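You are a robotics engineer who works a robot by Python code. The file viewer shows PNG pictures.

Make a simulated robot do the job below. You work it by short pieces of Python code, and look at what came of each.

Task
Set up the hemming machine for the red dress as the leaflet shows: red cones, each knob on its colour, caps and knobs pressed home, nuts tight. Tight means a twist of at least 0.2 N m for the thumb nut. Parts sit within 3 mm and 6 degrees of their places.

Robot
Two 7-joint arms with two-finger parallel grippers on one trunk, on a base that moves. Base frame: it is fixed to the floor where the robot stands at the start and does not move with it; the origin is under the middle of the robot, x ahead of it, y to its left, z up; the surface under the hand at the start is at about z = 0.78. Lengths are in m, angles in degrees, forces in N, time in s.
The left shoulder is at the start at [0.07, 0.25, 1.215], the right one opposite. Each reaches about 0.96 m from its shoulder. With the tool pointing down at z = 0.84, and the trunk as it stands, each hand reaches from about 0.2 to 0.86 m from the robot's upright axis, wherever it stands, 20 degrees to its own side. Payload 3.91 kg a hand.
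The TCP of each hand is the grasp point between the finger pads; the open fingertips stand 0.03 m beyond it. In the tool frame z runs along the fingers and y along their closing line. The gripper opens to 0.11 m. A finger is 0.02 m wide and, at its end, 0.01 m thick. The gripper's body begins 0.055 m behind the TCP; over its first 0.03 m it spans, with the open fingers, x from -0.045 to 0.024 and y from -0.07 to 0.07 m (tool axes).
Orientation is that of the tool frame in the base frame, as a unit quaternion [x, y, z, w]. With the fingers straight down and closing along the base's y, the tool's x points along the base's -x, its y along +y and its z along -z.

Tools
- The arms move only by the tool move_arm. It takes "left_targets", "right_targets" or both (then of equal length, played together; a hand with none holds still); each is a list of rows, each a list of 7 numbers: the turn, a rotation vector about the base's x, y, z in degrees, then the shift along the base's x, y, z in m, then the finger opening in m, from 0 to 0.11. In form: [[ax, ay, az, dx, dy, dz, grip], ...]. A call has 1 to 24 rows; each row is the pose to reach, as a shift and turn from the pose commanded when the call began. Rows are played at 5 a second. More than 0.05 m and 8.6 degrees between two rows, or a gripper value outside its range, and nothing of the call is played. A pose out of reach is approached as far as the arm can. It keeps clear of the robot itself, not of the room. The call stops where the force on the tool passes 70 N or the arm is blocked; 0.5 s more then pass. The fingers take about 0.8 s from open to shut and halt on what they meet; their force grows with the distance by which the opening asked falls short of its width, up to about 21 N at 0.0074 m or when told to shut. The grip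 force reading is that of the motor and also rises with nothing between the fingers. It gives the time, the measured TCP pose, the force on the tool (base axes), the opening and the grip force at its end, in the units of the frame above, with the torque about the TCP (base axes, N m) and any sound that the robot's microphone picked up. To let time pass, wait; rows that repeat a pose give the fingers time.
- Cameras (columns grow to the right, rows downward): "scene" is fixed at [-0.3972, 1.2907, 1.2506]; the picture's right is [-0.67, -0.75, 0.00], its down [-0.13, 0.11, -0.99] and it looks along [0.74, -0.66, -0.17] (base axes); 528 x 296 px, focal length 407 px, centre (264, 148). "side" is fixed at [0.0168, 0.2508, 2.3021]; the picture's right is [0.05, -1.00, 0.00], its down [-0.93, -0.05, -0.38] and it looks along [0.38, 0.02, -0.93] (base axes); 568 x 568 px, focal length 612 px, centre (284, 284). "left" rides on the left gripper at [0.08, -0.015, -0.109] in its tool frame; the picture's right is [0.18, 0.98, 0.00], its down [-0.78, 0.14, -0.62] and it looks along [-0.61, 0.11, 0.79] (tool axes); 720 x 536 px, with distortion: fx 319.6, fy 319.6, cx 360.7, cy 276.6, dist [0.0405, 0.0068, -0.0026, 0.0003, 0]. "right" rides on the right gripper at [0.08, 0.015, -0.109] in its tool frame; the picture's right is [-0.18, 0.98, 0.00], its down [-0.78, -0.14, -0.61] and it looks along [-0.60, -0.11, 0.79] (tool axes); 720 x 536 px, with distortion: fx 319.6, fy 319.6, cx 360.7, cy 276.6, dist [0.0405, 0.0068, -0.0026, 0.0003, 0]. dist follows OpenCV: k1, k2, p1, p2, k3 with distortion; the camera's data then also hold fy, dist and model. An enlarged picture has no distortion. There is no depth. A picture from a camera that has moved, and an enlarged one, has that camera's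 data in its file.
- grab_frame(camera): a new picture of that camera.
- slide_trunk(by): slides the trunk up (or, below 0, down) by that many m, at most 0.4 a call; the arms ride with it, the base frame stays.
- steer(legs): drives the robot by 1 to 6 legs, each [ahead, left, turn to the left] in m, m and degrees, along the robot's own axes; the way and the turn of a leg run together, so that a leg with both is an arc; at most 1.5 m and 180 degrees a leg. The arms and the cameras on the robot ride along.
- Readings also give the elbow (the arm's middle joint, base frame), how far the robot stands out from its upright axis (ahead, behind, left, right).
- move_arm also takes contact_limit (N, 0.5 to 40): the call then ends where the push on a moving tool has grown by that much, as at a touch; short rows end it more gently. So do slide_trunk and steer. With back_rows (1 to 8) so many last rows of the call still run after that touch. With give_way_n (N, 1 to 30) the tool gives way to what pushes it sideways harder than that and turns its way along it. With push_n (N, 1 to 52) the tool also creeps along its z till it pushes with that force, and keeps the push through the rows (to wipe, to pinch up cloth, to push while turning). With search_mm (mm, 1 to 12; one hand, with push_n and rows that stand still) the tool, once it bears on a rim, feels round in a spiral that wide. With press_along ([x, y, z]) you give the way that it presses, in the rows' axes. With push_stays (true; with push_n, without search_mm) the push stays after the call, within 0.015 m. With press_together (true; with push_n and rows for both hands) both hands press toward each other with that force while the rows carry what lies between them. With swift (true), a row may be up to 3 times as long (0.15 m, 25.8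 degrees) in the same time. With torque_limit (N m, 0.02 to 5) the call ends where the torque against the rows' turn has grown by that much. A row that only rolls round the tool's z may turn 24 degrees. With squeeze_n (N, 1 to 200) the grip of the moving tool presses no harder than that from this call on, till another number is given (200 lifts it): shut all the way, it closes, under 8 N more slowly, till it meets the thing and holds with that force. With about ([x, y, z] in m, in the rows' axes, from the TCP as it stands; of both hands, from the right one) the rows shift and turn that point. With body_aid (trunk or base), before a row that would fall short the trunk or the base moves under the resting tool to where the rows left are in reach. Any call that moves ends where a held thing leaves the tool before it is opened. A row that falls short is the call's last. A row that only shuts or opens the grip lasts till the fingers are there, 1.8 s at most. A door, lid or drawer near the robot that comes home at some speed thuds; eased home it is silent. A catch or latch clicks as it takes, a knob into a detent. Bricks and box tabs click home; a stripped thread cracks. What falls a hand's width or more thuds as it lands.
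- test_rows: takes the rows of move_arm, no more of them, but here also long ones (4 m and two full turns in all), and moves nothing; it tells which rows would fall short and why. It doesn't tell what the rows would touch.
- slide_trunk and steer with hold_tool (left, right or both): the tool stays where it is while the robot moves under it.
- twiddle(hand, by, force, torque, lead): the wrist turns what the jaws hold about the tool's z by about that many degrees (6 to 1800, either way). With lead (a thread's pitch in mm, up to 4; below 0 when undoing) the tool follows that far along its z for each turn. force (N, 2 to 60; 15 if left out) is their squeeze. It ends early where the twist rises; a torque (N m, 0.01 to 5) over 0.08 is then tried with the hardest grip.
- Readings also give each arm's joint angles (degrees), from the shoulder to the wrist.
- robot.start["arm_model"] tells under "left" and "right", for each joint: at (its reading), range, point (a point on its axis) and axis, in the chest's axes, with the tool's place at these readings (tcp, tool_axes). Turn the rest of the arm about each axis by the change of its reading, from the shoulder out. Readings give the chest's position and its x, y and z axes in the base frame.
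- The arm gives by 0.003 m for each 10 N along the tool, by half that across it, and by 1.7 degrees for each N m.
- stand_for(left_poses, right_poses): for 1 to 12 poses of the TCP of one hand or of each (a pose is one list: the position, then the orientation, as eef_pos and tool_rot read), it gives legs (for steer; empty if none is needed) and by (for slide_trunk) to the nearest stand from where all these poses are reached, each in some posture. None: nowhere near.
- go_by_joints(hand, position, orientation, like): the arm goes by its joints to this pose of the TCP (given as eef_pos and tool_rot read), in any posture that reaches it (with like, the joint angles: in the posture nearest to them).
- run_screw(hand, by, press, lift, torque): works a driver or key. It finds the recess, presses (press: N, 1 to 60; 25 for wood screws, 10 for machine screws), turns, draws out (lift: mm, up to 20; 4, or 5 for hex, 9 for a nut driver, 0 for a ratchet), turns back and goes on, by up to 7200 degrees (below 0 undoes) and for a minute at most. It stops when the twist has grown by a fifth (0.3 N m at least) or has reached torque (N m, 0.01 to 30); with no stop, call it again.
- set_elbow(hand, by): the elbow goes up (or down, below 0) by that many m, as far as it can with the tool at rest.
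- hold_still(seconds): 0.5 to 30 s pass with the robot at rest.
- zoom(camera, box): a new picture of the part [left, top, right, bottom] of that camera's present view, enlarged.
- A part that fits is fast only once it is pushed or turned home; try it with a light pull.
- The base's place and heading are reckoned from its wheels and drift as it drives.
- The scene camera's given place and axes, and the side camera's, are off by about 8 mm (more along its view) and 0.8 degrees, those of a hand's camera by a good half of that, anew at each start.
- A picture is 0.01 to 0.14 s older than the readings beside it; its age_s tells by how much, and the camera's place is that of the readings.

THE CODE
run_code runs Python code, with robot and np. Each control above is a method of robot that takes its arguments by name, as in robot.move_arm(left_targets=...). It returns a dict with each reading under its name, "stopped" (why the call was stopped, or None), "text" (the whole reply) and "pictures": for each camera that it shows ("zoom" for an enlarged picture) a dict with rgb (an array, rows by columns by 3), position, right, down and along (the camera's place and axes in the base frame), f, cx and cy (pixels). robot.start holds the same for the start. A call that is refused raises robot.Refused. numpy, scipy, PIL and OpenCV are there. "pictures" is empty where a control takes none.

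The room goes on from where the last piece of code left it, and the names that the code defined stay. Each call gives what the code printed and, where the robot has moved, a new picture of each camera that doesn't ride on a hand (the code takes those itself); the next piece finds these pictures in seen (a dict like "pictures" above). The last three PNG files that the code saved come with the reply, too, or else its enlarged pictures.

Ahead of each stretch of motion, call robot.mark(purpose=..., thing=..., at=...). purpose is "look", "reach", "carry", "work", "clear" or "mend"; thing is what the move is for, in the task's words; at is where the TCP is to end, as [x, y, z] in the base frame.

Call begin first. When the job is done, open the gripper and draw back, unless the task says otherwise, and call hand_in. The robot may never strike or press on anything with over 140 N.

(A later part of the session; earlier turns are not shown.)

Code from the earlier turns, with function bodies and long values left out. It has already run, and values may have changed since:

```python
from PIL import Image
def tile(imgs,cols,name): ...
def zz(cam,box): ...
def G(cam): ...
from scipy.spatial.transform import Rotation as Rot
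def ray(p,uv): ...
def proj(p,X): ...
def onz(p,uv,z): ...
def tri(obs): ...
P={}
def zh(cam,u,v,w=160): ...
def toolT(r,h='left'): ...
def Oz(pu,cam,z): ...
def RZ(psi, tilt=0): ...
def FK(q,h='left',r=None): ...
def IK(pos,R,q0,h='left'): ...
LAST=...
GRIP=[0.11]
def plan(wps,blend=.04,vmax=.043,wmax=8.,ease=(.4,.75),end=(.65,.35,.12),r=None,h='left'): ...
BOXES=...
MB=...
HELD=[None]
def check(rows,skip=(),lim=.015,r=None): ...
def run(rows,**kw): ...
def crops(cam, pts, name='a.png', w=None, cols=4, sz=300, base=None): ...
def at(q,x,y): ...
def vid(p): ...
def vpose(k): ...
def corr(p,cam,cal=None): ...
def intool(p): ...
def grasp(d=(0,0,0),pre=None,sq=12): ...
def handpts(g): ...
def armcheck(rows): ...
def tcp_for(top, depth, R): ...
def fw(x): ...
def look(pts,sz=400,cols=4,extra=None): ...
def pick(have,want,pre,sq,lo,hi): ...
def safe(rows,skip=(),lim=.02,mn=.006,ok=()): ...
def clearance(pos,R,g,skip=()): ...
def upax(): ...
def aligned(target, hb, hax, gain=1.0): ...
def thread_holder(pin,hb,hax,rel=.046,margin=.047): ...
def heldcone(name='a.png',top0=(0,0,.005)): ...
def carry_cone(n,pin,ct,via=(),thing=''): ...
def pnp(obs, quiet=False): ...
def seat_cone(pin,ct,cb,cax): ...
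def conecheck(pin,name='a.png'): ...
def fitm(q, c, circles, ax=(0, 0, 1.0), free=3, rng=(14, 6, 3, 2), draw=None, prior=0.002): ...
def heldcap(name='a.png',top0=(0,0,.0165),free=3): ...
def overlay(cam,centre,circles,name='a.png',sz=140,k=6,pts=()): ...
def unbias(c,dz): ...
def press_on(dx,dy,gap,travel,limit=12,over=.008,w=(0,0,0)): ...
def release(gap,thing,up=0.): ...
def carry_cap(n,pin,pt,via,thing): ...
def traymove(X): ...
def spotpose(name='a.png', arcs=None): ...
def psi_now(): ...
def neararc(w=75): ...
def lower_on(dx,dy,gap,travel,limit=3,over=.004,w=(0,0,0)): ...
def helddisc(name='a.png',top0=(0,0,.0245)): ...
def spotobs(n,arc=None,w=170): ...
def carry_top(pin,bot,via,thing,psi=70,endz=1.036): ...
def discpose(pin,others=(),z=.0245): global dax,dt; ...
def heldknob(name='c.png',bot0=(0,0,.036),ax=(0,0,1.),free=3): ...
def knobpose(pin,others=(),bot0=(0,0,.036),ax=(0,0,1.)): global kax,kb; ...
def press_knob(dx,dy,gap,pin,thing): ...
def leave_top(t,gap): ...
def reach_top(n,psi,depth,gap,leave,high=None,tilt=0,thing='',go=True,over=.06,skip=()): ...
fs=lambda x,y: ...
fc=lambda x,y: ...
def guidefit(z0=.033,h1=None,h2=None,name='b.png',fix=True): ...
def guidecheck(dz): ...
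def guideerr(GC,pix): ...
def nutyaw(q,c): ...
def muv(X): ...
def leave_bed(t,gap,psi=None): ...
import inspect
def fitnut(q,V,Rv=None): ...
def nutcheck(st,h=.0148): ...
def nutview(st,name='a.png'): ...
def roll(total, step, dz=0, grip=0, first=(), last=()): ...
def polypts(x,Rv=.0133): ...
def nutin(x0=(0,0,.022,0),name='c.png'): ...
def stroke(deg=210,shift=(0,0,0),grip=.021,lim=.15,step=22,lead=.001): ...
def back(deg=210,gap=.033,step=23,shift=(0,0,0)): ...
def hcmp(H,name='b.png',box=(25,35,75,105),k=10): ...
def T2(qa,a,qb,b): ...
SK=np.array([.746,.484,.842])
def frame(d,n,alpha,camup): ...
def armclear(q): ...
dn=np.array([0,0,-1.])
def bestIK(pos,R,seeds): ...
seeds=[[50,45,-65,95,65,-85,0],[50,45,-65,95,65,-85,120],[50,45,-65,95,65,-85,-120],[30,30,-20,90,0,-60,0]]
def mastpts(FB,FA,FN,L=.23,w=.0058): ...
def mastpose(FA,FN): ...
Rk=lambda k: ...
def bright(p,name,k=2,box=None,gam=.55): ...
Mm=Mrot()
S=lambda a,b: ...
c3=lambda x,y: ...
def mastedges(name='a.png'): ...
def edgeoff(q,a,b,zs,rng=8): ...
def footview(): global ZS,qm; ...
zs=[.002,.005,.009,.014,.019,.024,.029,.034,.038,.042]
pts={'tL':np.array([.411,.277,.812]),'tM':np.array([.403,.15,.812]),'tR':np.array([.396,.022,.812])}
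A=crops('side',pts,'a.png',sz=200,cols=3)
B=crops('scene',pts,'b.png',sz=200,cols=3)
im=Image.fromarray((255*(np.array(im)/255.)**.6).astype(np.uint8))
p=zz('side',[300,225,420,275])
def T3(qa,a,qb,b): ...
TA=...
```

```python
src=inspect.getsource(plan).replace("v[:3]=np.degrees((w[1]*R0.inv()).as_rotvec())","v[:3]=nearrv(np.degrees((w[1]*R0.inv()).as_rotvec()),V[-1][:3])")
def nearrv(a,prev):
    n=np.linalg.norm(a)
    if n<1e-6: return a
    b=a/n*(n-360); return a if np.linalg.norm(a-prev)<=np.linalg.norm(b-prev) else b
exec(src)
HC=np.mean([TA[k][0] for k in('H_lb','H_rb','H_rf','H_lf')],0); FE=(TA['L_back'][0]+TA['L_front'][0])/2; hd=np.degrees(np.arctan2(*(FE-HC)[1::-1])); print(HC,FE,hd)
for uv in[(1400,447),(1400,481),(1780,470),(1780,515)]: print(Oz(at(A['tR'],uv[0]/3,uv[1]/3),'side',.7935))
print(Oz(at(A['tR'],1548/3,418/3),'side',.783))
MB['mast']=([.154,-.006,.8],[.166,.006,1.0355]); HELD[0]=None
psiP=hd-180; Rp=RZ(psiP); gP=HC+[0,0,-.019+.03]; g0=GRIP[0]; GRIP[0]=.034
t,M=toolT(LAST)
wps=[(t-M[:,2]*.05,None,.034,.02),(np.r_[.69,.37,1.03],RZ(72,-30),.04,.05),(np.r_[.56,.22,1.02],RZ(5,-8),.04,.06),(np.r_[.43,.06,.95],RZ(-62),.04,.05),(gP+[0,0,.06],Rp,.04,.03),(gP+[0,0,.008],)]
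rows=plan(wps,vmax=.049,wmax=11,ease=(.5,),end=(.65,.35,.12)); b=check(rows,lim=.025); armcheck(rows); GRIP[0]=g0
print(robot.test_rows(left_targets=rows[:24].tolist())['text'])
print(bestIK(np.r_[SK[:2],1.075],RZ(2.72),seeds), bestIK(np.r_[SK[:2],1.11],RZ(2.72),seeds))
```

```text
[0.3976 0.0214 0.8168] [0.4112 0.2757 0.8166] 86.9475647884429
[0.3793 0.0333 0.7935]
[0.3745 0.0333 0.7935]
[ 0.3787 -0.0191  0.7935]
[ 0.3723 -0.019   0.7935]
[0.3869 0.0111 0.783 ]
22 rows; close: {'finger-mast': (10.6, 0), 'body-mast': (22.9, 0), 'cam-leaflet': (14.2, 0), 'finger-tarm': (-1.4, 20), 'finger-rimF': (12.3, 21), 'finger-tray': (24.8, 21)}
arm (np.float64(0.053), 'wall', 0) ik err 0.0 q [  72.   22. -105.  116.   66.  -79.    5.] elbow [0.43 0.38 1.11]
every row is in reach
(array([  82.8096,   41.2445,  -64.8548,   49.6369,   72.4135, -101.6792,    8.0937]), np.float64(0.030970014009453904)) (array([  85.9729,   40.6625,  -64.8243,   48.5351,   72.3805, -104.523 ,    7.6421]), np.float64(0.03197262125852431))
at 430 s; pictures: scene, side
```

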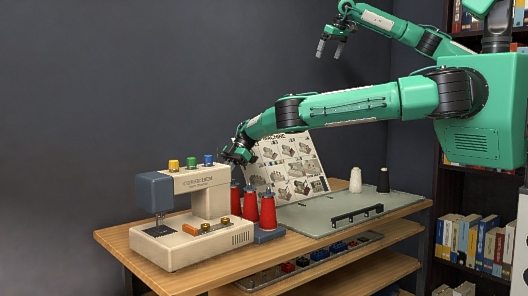

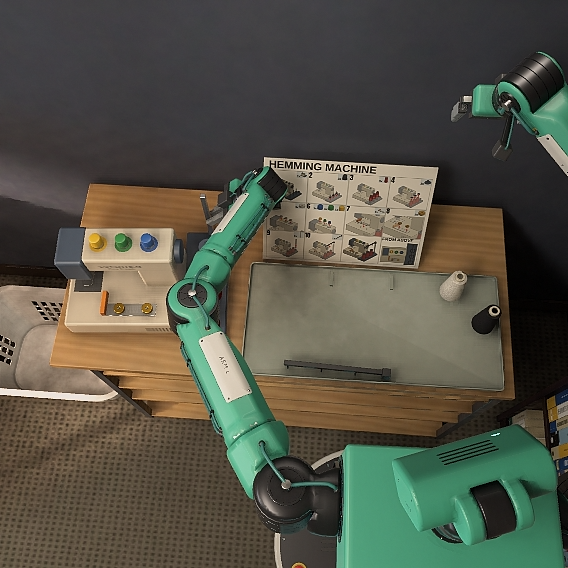

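```python
release(.034,'mast')
t,M=toolT(LAST)
wps=[(t-M[:,2]*.05,None,.034,.02),(np.r_[.69,.37,1.03],RZ(72,-30),.04,.05),(np.r_[.56,.22,1.02],RZ(5,-8),.04,.06),(np.r_[.43,.06,.95],RZ(-62),.04,.05),(gP+[0,0,.06],Rp,.04,.03),(gP+[0,0,.008],)]
rows=plan(wps,vmax=.047,wmax=10.5,ease=(.35,.7),end=(.65,.35,.12)); print(len(rows)); assert len(rows)<=24
robot.mark(purpose='reach',thing='thread arm',at=gP.tolist()); r=run(rows,swift=True)
for k in TA: P[k]=TA[k][0]
Q=look([],extra={'head':HC,'end':FE},sz=480,cols=2)
MT=SK+[0,0,.1935]
q1,d1=overlay('side',MT,[],'c.png',sz=100,k=6,pts=[S(a*.0057,b*.0057)+[0,0,.1935] for a in(-1,1) for b in(-1,1)])
q2,d2=overlay('scene',MT,[],'c.png',sz=100,k=6,pts=[S(a*.0057,b*.0057)+[0,0,.1935] for a in(-1,1) for b in(-1,1)])
tile([d1,d2],2,'c.png')
```

```text
t 430.7 stop None pos [0.7471 0.4624 0.9412] psi 92.7 z [-0.038  0.696 -0.717] gap 0.0339 gf 0.0 F [-0.5, -0.2, -0.9] M [-0.02, 0.0, 0.0] elb [0.41 0.45 1.17] q [ 80.  33. -96.  56.  50. -98. 118.]
    left joints allow a turn about the tool's z of: [290.0, -60.0]
23
t 435.8 stop None pos [0.3965 0.0194 0.8357] psi -93.2 z [ 0.  0. -1.] gap 0.0398 gf 0.0 F [-0.3, 0.5, 0.2] M [0.04, 0.02, 0.03] elb [0.43 0.38 1.1 ] q [  72.   22. -104.  116.   65.  -79.    5.]
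    left joints allow a turn about the tool's z of: [190.0, -190.0]
end outside
at 436 s; pictures: scene, side, a.png, b.png, c.png
```

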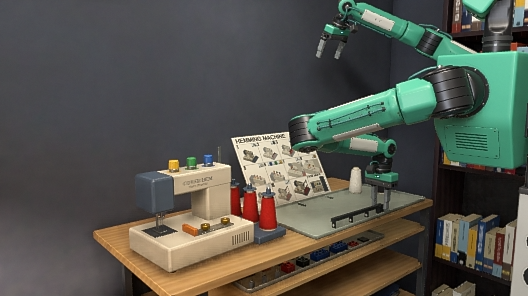

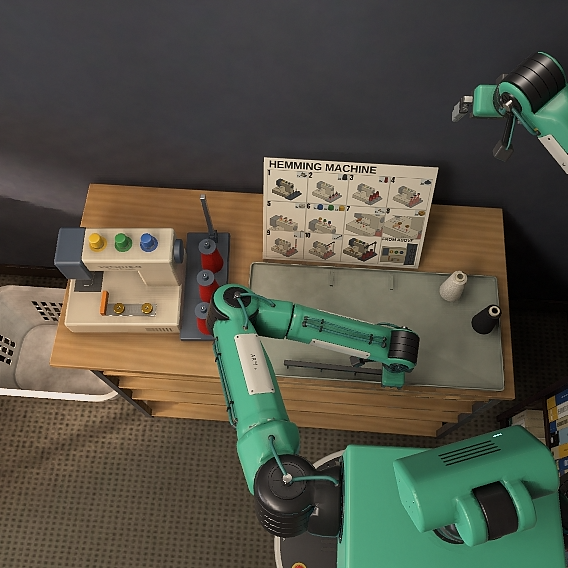

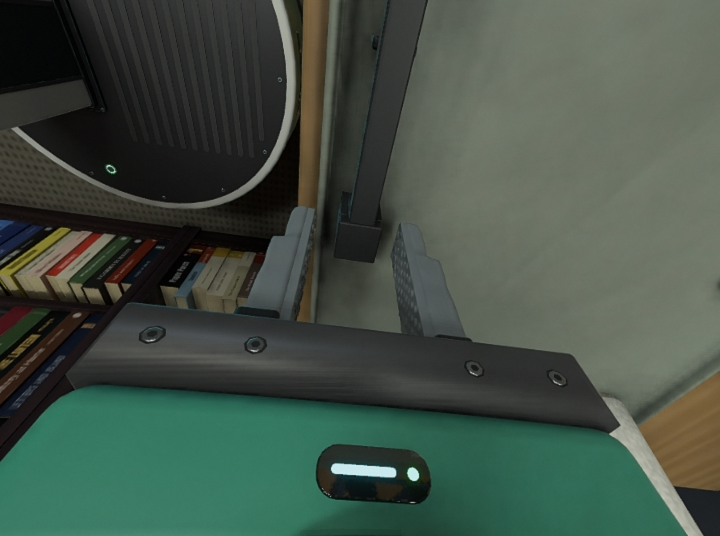

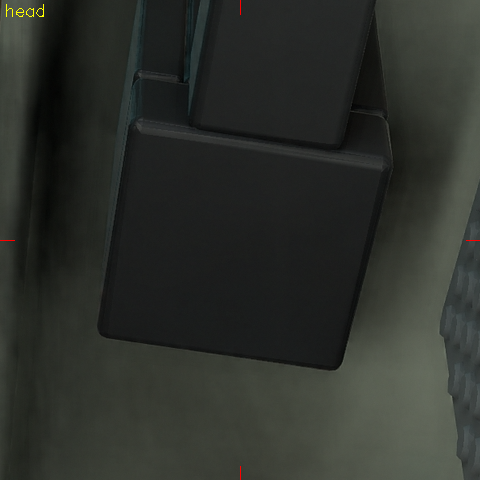

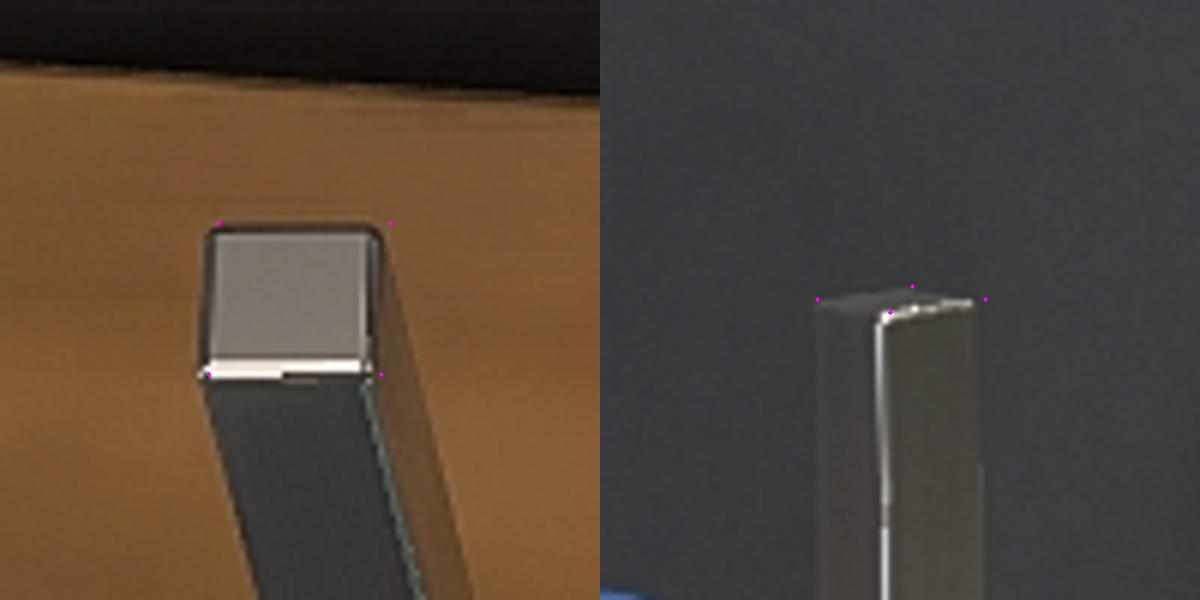

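```python
MT,e=tri([(q1,(291/6,301/6)),(q2,(296/6,302/6))]); print(MT,(MT-SK)@Mm*1000,e)
t,M=toolT(LAST); print('pred',M.T@(HC-t)); qh=intool(Q['head'])
for z in(.017,.019,.021):
    X=np.array([onz(qh,uv,z) for uv in[(129,126),(393,165),(342,373),(96,336)]]); print(z,X.mean(0),[round(np.linalg.norm(X[i]-X[i-1])*1000,1) for i in range(4)],np.degrees(np.arctan2(*((X[0]+X[1]-X[2]-X[3])[1::-1]))))
pL=G('left'); qL=intool(pL); print([onz(qL,uv,.019) for uv in[(390,2),(427,2),(353,218),(377,220)]])
```

```text
[0.746  0.4846 1.0353] [  0.0021   0.632  193.3309] [0.0, 0.0]
pred [0.002  0.001  0.0189]
0.017 [0.002  0.0008 0.017 ] [np.float64(19.0), np.float64(19.8), np.float64(19.3), np.float64(19.9)] -0.0459440027871591
0.019 [0.0007 0.001  0.019 ] [np.float64(19.3), np.float64(20.1), np.float64(19.7), np.float64(20.3)] -0.04594400278715522
0.021 [-0.0005  0.0012  0.021 ] [np.float64(19.6), np.float64(20.4), np.float64(20.0), np.float64(20.6)] -0.045944002787156456
[array([ 0.085 , -0.0036,  0.019 ]), array([0.0868, 0.0072, 0.019 ]), array([ 0.0137, -0.0031,  0.019 ]), array([0.0145, 0.0075, 0.019 ])]
at 436 s; pictures: none, as the robot has not moved
```

```python
d=M@(np.array([.0007,.001,.019])-[0,0,.0112])
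r=run([[0,0,0,*(d*.6),.034],[0,0,0,*d,.029]],contact_limit=5)
assert not r['stopped']
r=grasp(sq=200)
Q=look([],extra={'head':HC},sz=480,cols=1)
pts={'tL':np.array([.411,.277,.812]),'tR':np.array([.396,.022,.812])}
B2=crops('scene',pts,'c.png',sz=200,cols=2); im=Image.open('c.png'); im=Image.fromarray((255*(np.array(im)/255.)**.6).astype(np.uint8)); im.resize((im.width*3,im.height*3),Image.BICUBIC).save('c.png')
```

```text
t 437.2 stop None pos [0.3975 0.0209 0.8277] psi -93.2 z [-0.001  0.004 -1.   ] gap 0.0293 gf 0.1 F [-0.2, 0.6, -0.1] M [-0.01, -0.01, 0.0] elb [0.43 0.38 1.1 ] q [  71.   22. -105.  115.   64.  -79.    5.]
    left joints allow a turn about the tool's z of: [190.0, -200.0]
t 437.9 stop None pos [0.3979 0.0208 0.8281] psi -93.2 z [-0.004  0.002 -1.   ] gap 0.0199 gf 21.1 F [-0.5, 0.0, -0.1] M [-0.03, -0.01, -0.02] elb [0.42 0.38 1.1 ] q [  71.   22. -105.  115.   64.  -79.    5.]
    left joints allow a turn about the tool's z of: [190.0, -200.0]
at 438 s; pictures: scene, side, a.png, b.png, c.png
```

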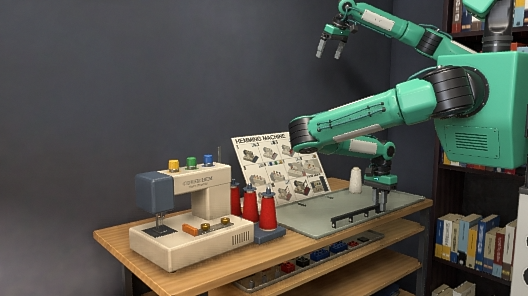

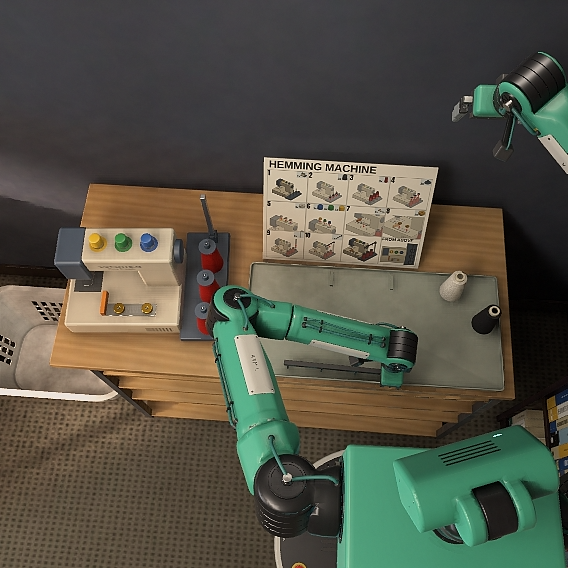

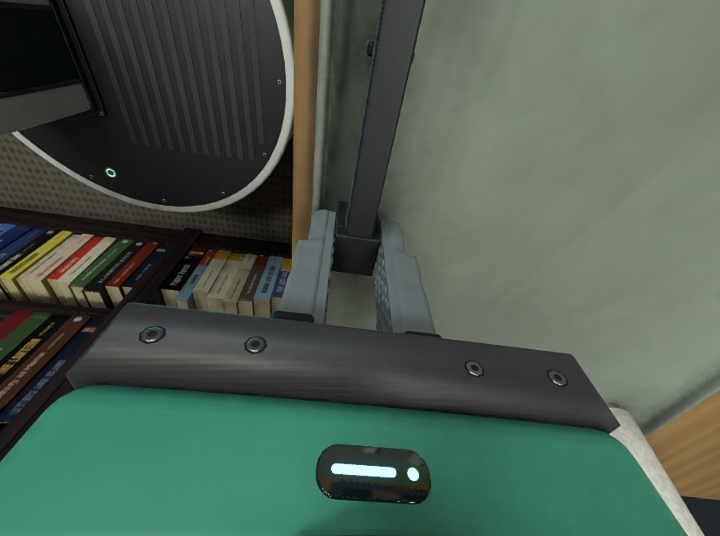

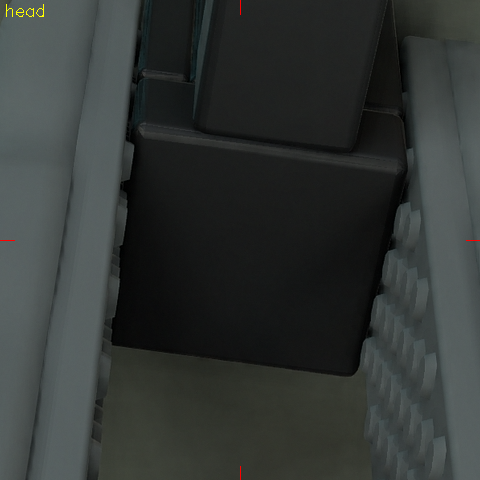

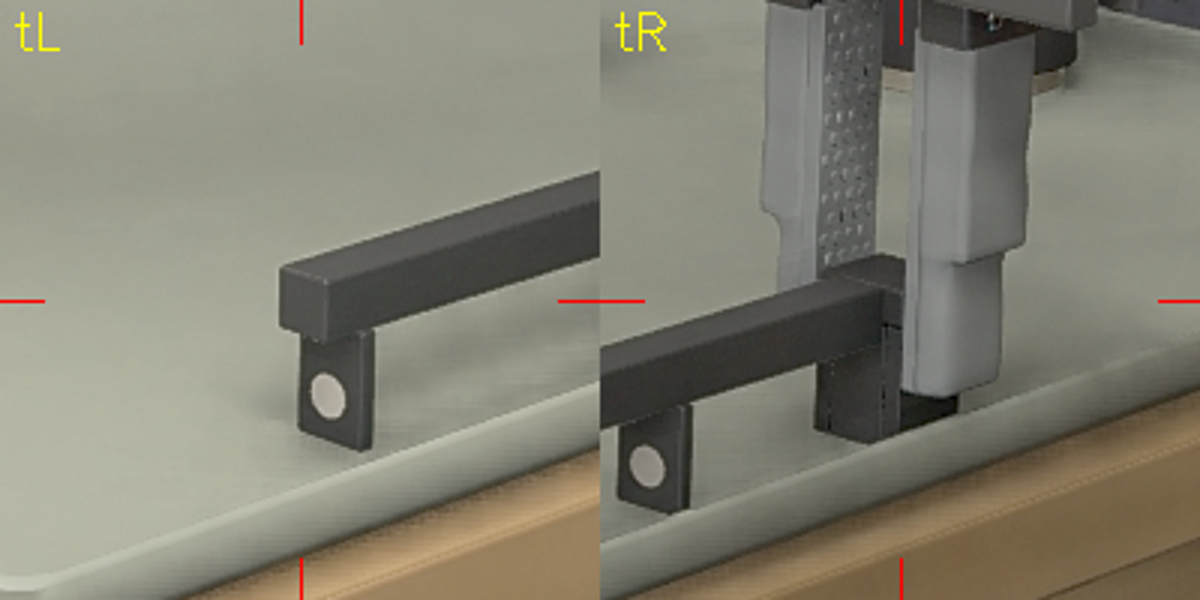

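```python
tt,RR=vpose(vid(Q['head'])); Mt=RR.as_matrix(); qh=intool(Q['head'])
X=np.array([onz(qh,uv,.0113) for uv in[(135,130),(408,169),(358,378),(100,343)]]); HT=X.mean(0); print(HT,Mt.T@(HC-tt))
HX=Mt.T@((FE-HC)/np.linalg.norm(FE-HC)); HZ=Mt.T@dn; HY=np.cross(HZ,HX); print(HX,HZ)
def armpts(HT,HX,HZ):
    HY=np.cross(HZ,HX); L=[HT+HX*a*.01+HY*b*.01+HZ*z for a in(-1,1) for b in(-1,1) for z in(0,.017,.034)]
    L+=[HT+HX*s+HY*b*.006+HZ*z for s in np.linspace(.01,.255,26) for b in(-1,1) for z in(0,.012)]
    L+=[HT+HX*s+HY*b*.008+HZ*.034 for s in(.075,.16,.245) for b in(-1,1)]; return np.array(L)
BOXES.pop('tarm',None); HELD[0]=armpts(HT,HX,HZ)
REF=zh('left',385,80,200)['rgb'].copy()
robot.mark(purpose='carry',thing='thread arm',at=[.746,.4846,1.0545])
t,M=toolT(LAST); r=run(plan([(t+[.003,0,.025],None,0,.02),(t+[.02,.01,.075],Rot.from_euler('z',4,degrees=True)*Rot.from_matrix(M),0)],vmax=.03))
def armview(name='a.png'):
    t,M=toolT(LAST); hp=t+M@HT; fe=t+M@(HT+HX*.2547); out=[]
    for X,s in((hp,0),(fe,.2547)):
        w=.01 if s==0 else .0057
        pts=[t+M@(HT+HX*(s+a*.01)+HY*b*w) for a in((-1,1) if s==0 else (0,)) for b in(-1,1)]
        for cam in('side','scene'):
            q,d=overlay(cam,X,[],name,sz=110,k=5,pts=pts); out.append((q,(255*(d/255.)**.7).astype(np.uint8)))
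    tile([o[1] for o in out],2,name); return [o[0] for o in out]
qa=armview(); tile([REF,zh('left',385,80,200)['rgb']],2,'b.png')
```

```text
[-0.0013  0.0001  0.0113] [ 0.0001 -0.001   0.0115]
[ 1.     -0.0011  0.0021] [-0.0011  0.0038  1.    ]
t 439.6 stop None pos [0.418 0.033 0.902] psi -89.0 z [-0.001  0.001 -1.   ] gap 0.0196 gf 21.0 F [-0.2, 0.3, -0.1] M [-0.03, 0.0, 0.0] elb [0.43 0.4  1.15] q [ 78.  25. -99. 119.  73. -83.   7.]
    left joints allow a turn about the tool's z of: [180.0, -180.0]
at 440 s; pictures: scene, side, a.png, b.png
```

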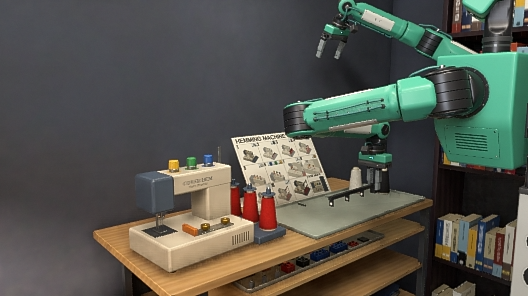

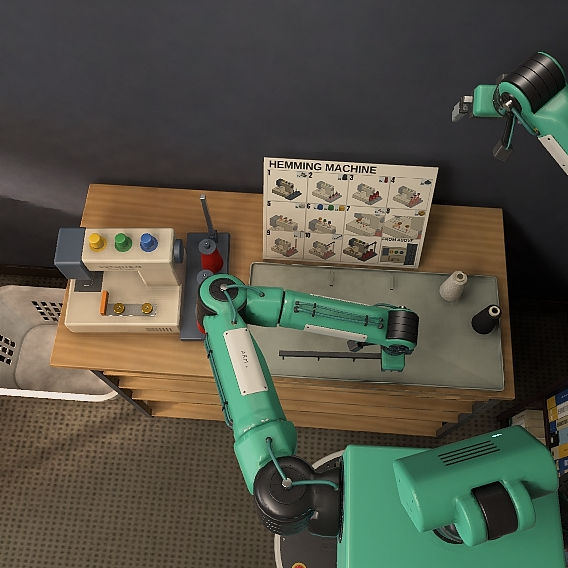

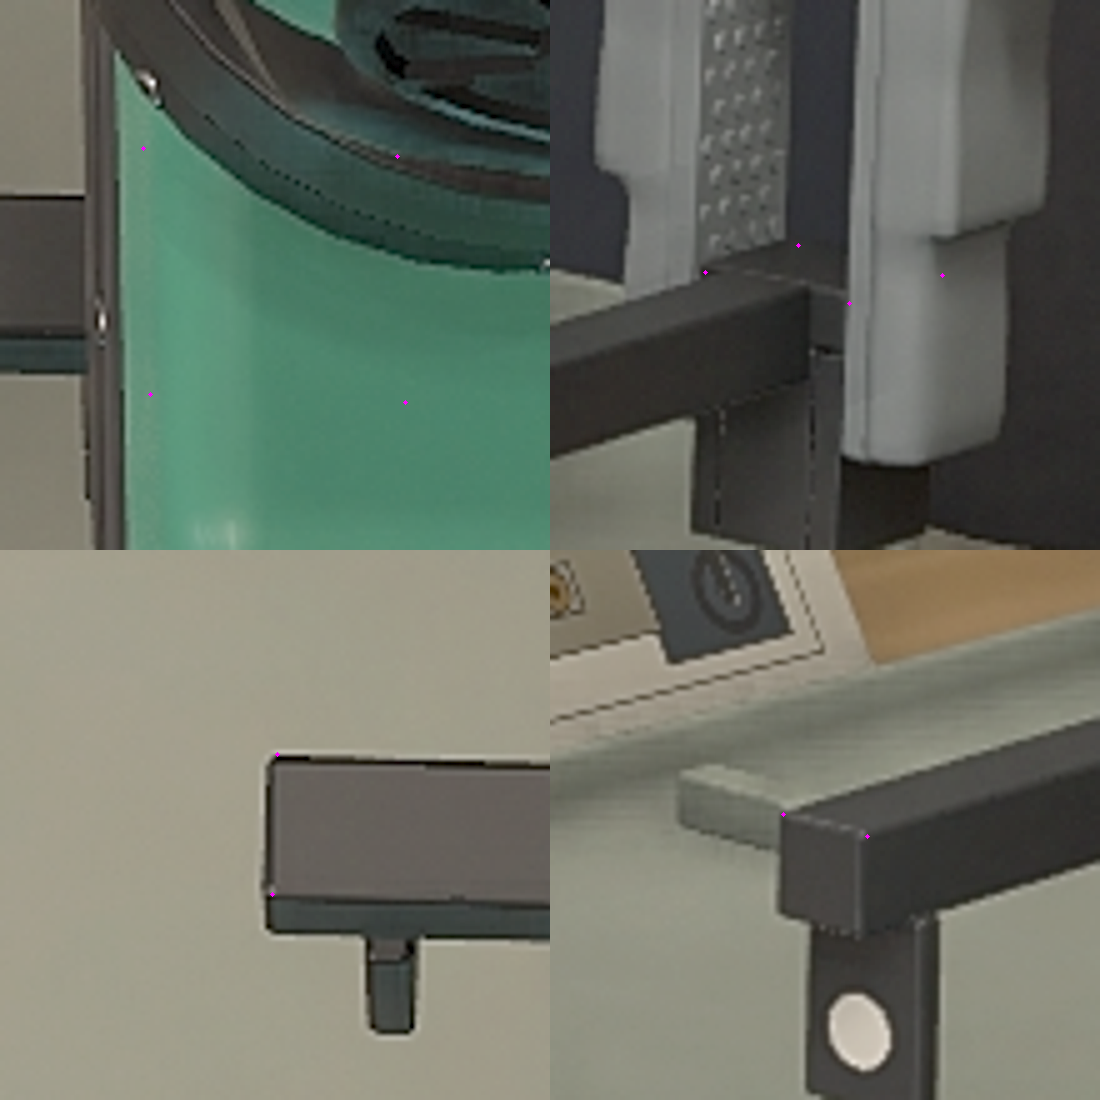

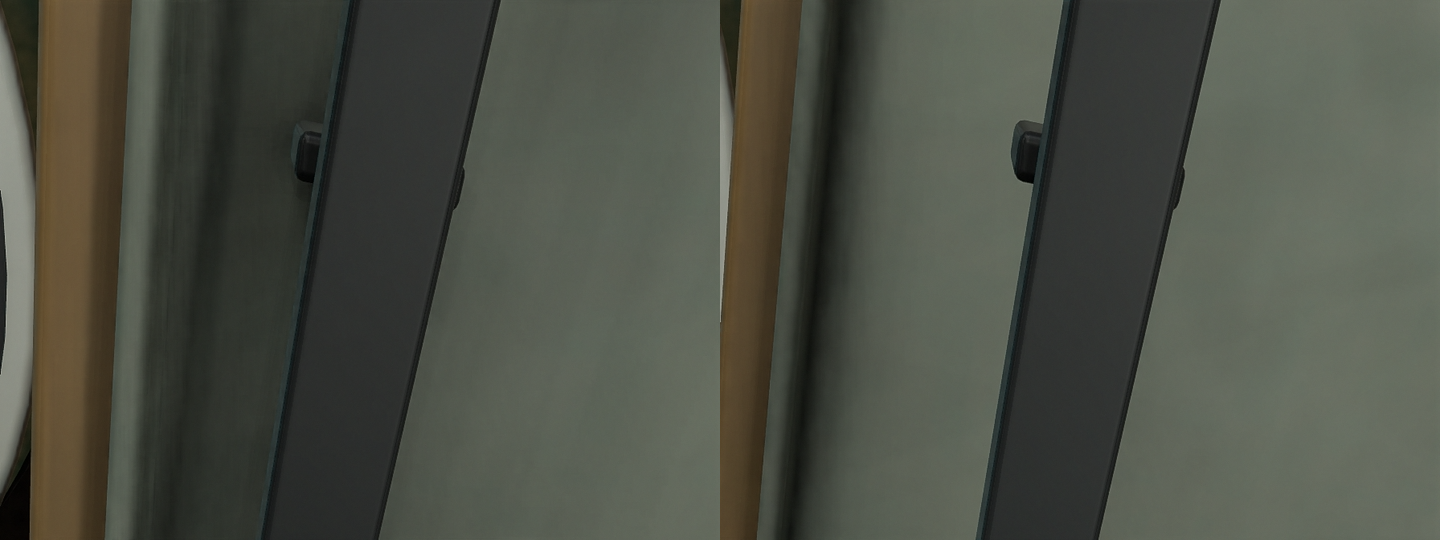

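```python
HT=np.array([-.0007,0,.0113]); HB=HT+HZ*.0338; HELD[0]=armpts(HT,HX,HZ)
ux=-Mm[:,0]; Rs=Rot.from_matrix(np.stack([ux,np.cross(dn,ux),dn],1)@np.stack([HX,HY,HZ],1).T)
g=MT+[0,0,.007]-Rs.apply(HB); print(g)
t,M=toolT(LAST)
wps=[(np.r_[.52,.12,1.04],RZ(-62),0,.08),(np.r_[.68,.36,1.125],RZ(-14),0,.07),(g+[-.002,-.006,.035],Rs,0,.03),(g,)]
rows=plan(wps,vmax=.04,wmax=6.5); b=check(rows,lim=.04); armcheck(rows)
q=np.array(LAST['left_joint angles']); dm_=[]
for v in rows:
    R_=Rot.from_rotvec(np.radians(v[:3]))*Rot.from_matrix(M); q,e=IK(t+v[3:6]-[.0033,.0005,-.0028],R_,q); J=FK(q)[2]
    X=np.vstack([np.linspace(J[1],J[3],12),np.linspace(J[3],J[5],12)]); Hh=t+v[3:6]+R_.apply(HELD[0]); dm_.append(round(float(np.linalg.norm(X[:,None]-Hh[None],axis=2).min()),2))
print(dm_); print(robot.test_rows(left_targets=rows[:24].tolist())['text'])
```

```text
[0.7453 0.4846 1.0874]
19 rows; close: {'held-mast': (8.4, 18), 'finger-mast': (22.2, 18)}
arm (np.float64(0.063), 'wall', 18) ik err 0.0 q [ 94.  44. -88.  51.  89. -95.  10.] elbow [0.37 0.51 1.25]
[0.2, 0.2, 0.2, 0.2, 0.2, 0.2, 0.2, 0.19, 0.19, 0.18, 0.18, 0.18, 0.17, 0.17, 0.17, 0.17, 0.17, 0.18, 0.18]
every row is in reach
at 440 s; pictures: scene, side
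```

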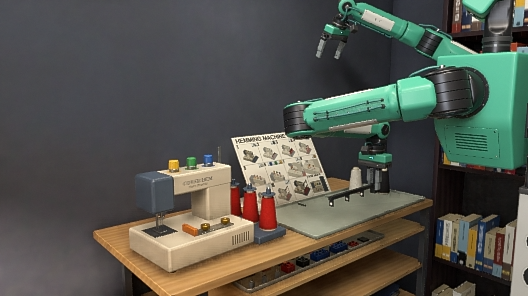

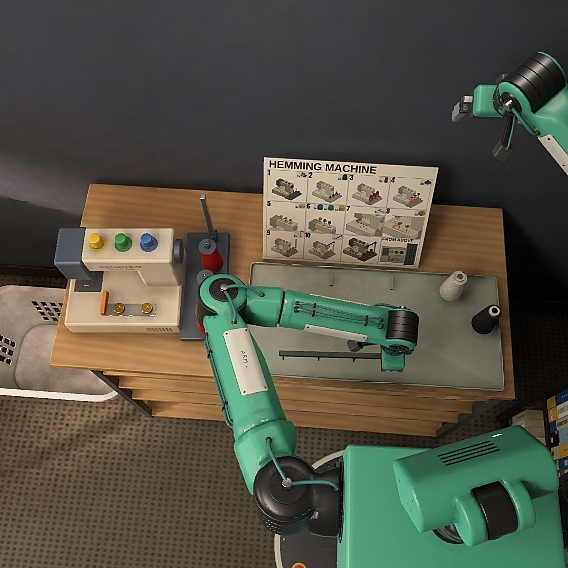

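```python
r=run(rows); qa=armview()
def headview(name='b.png'):
    q2,d2=overlay('scene',MT+[0,0,.004],[],name,sz=90,k=10,pts=[MT+Mm@np.array([a*.01,b*.01,z]) for a,b in((1,1),(-1,1),(-1,-1)) for z in np.arange(0,.012,.002)])
    Image.fromarray((255*(d2/255.)**.7).astype(np.uint8)).save(name); return q2
q2=headview(); ZH=zh('left',352,205,120); bright(ZH,'c.png',2,(120,0,600,540))
```

```text
t 444.5 stop None pos [0.7456 0.4826 1.0881] psi 2.5 z [ 0.002 -0.002 -1.   ] gap 0.0196 gf 20.7 F [-0.3, -0.5, -0.2] M [0.01, -0.01, 0.02] elb [0.37 0.51 1.25] q [ 93.  44. -86.  52.  88. -96.  10.]
    left joints allow a turn about the tool's z of: [180.0, -160.0]
at 444 s; pictures: scene, side, a.png, b.png, c.png
```

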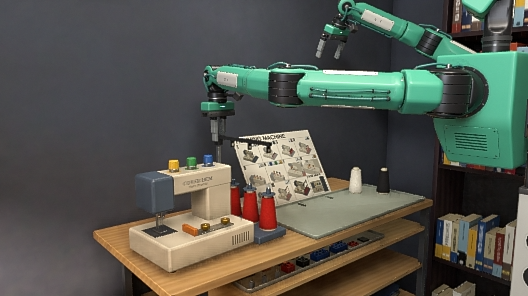

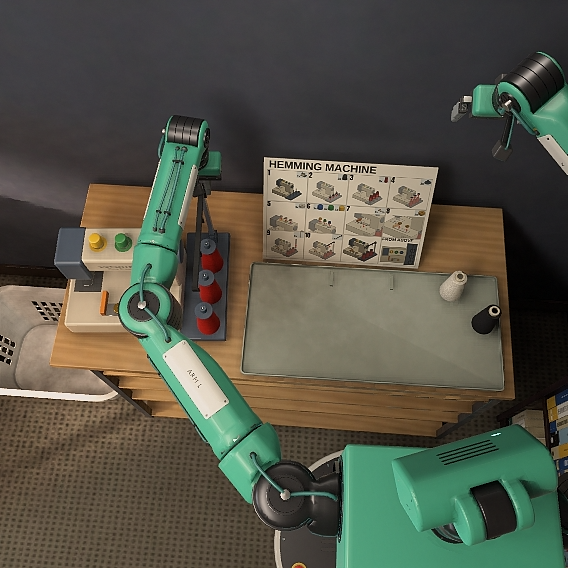

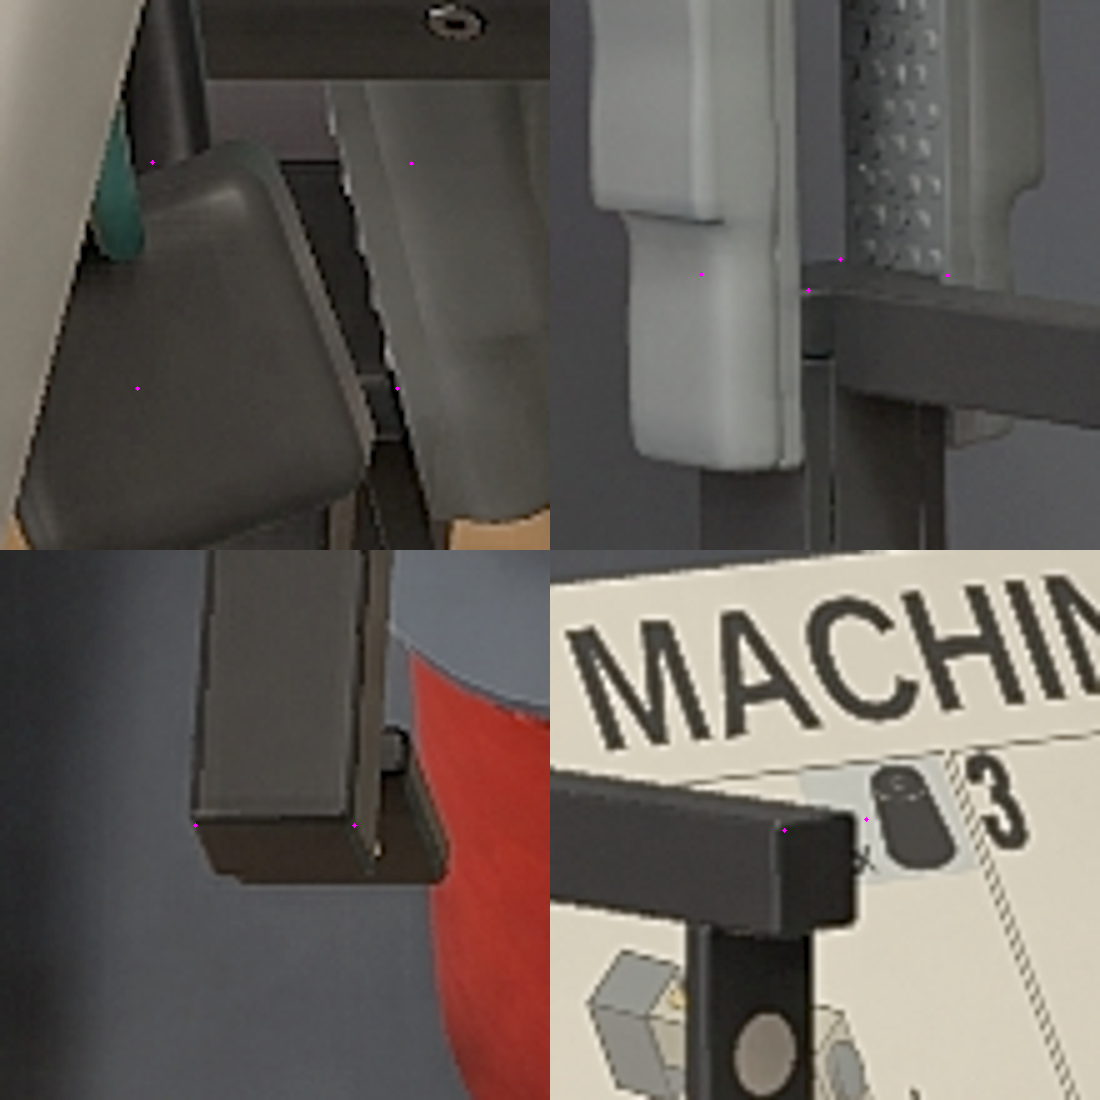

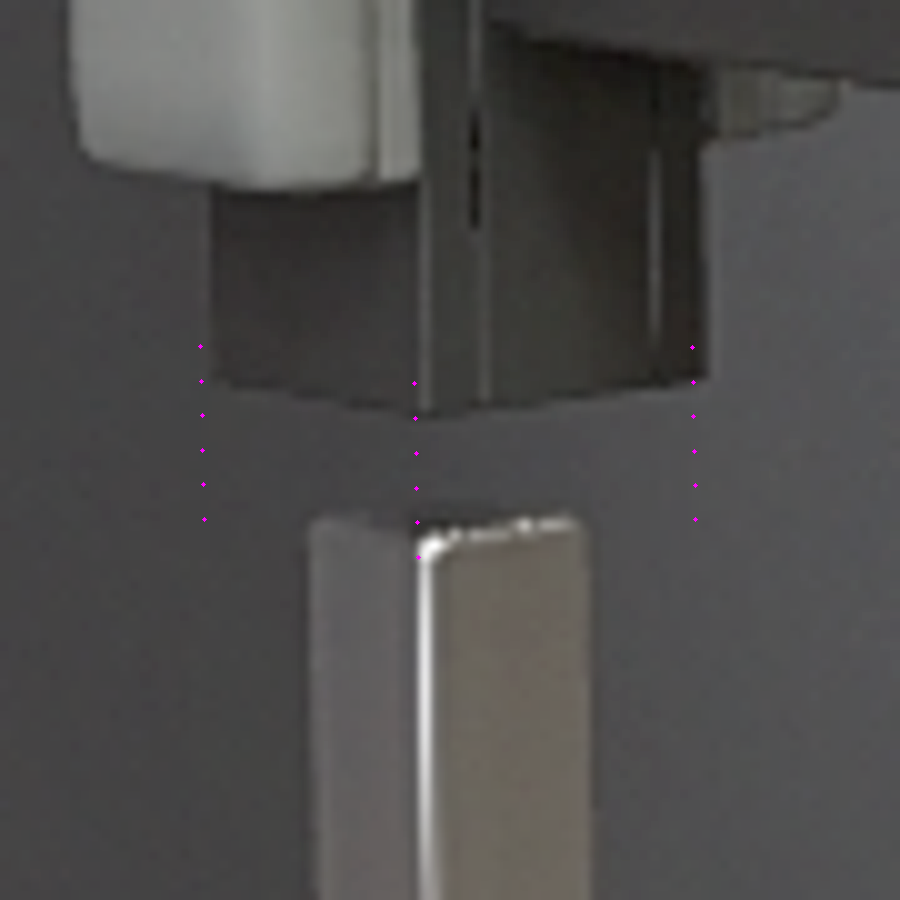

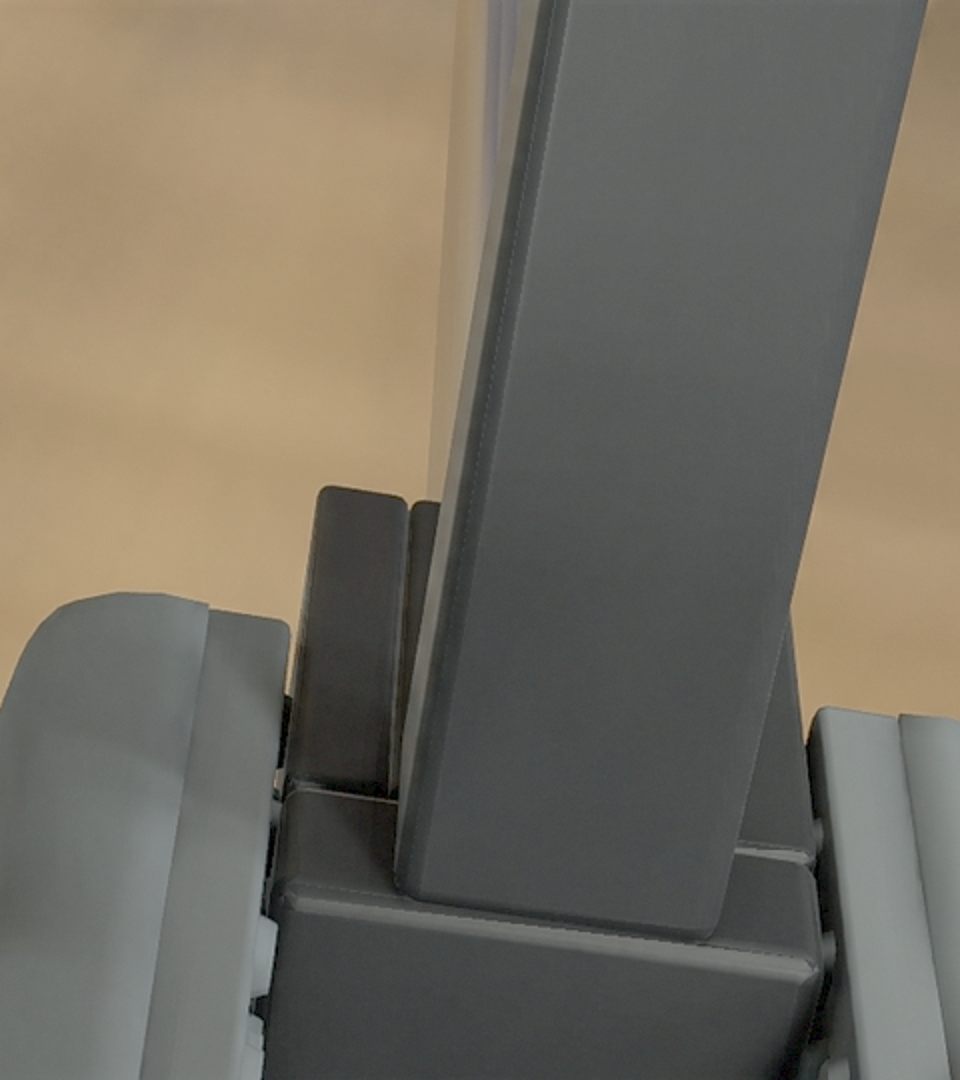

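```python
def headoff(edge,corner,sil,q2,gap):
    qh=intool(ZH); c2=lambda x,y:(120+x/2,y/2)
    def onx(uv,x):
        o,d=ray(qh,uv); return o+d*(x-o[0])/d[0]
    a=onz(qh,c2(*corner),HB[2]); E=[onx(c2(*e),HB[0]-.0054) for e in edge]; print('head corner',a,'mast edge',E)
    ym=np.polyval(np.polyfit([e[2] for e in E],[e[1] for e in E],1),HB[2]+gap)+.0057; yh=a[1]+.01
    dy=yh-ym; uv=proj(q2,np.array([MT+[0,0,gap]]))[0]; o,d=ray(q2,(np.mean(sil)/10,uv[1])); n=np.cross(d,[0,0,1.]); n/=np.linalg.norm(n)
    s=(o-MT)@n; nm=n@Mm; dx=(s-nm[1]*dy)/nm[0]; print('head - mast (u,v) mm',round(dx*1000,2),round(dy*1000,2),'across scene',round(s*1000,2)); return np.array([dx,dy,0])
off=headoff([(457,2),(429,490)],(317,486),(213,710),q2,.008)
fe,e=tri([(qa[2],(271/5,(815-550)/5)),(qa[3],((815-550)/5,(816-550)/5))]); print((fe-MT)@Mm*1000,e)
```

```text
head corner [ 0.0084 -0.0102  0.0451] mast edge [array([-0.0061, -0.004 ,  0.1536]), array([-0.0061, -0.0039,  0.0777])]
head - mast (u,v) mm 1.19 -1.94 across scene 0.81
[-253.7012   -1.0595   41.2111] [0.3, 0.3]
at 444 s; pictures: none, as the robot has not moved
```

```python
d=Mm@np.array([-.0011,.0018,0])
r=run([[0,0,0,*(d*.7+[0,0,-.0025]),0],[0,0,0,*(d+[0,0,-.005]),0]],contact_limit=3)
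q2=headview(); ZH=zh('left',352,205,120); bright(ZH,'c.png',2,(120,0,600,540))
```

```text
t 445.3 stop None pos [0.743  0.4858 1.0836] psi 2.5 z [ 0.002 -0.002 -1.   ] gap 0.0196 gf 20.8 F [-0.4, 0.2, -0.4] M [0.0, -0.01, 0.0] elb [0.37 0.52 1.24] q [ 93.  44. -86.  52.  88. -95.  10.]
    left joints allow a turn about the tool's z of: [180.0, -160.0]
at 445 s; pictures: scene, side, b.png, c.png
```

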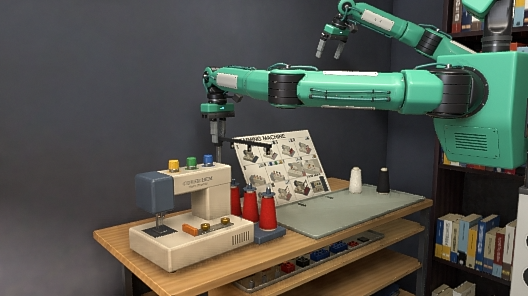

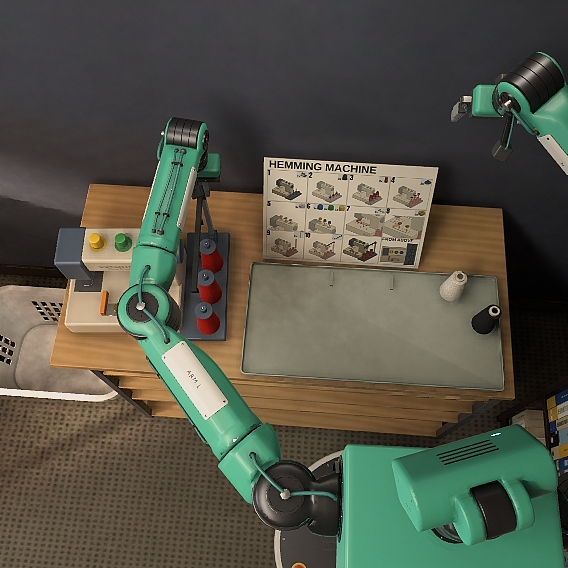

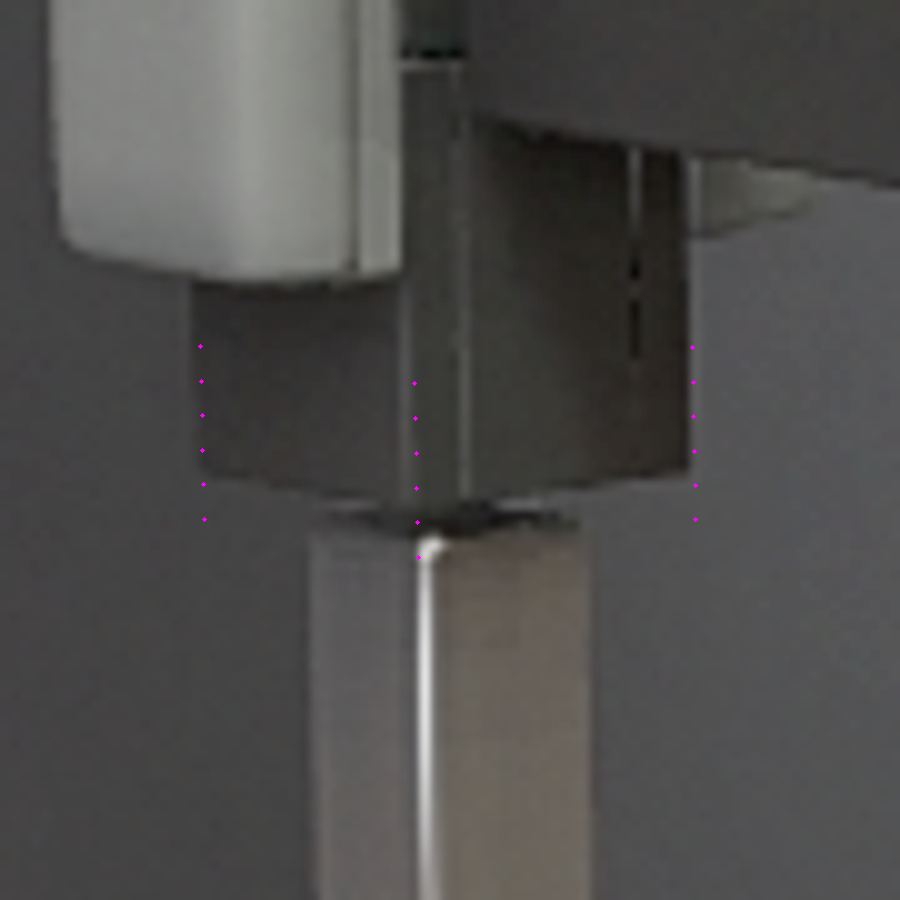

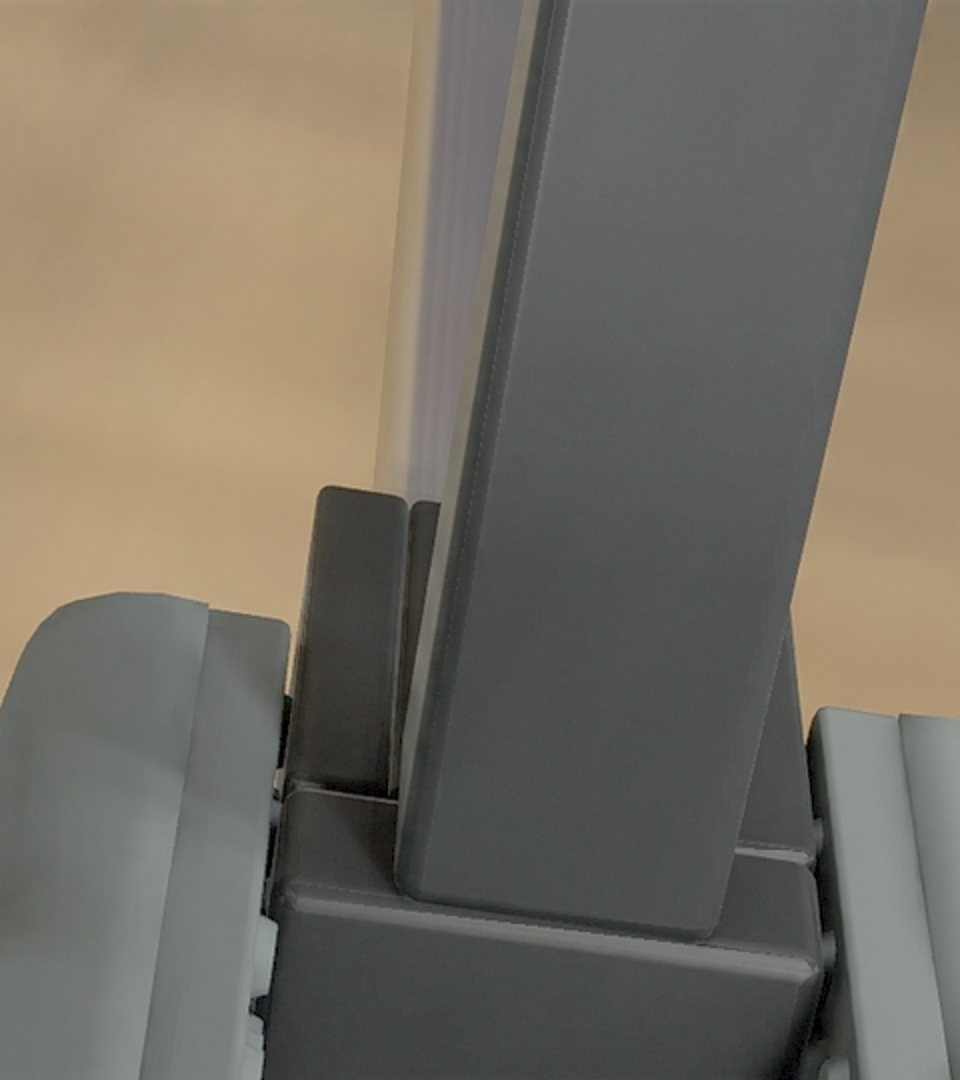

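```python
off=headoff([(415,2),(373,490)],(317,486),(195,691),q2,.0027)
qa=armview()
```

```text
head corner [ 0.0084 -0.0102  0.0451] mast edge [array([-0.0061, -0.0068,  0.1521]), array([-0.0061, -0.0068,  0.0766])]
head - mast (u,v) mm -0.72 0.98 across scene -0.34
at 445 s; pictures: a.png
```

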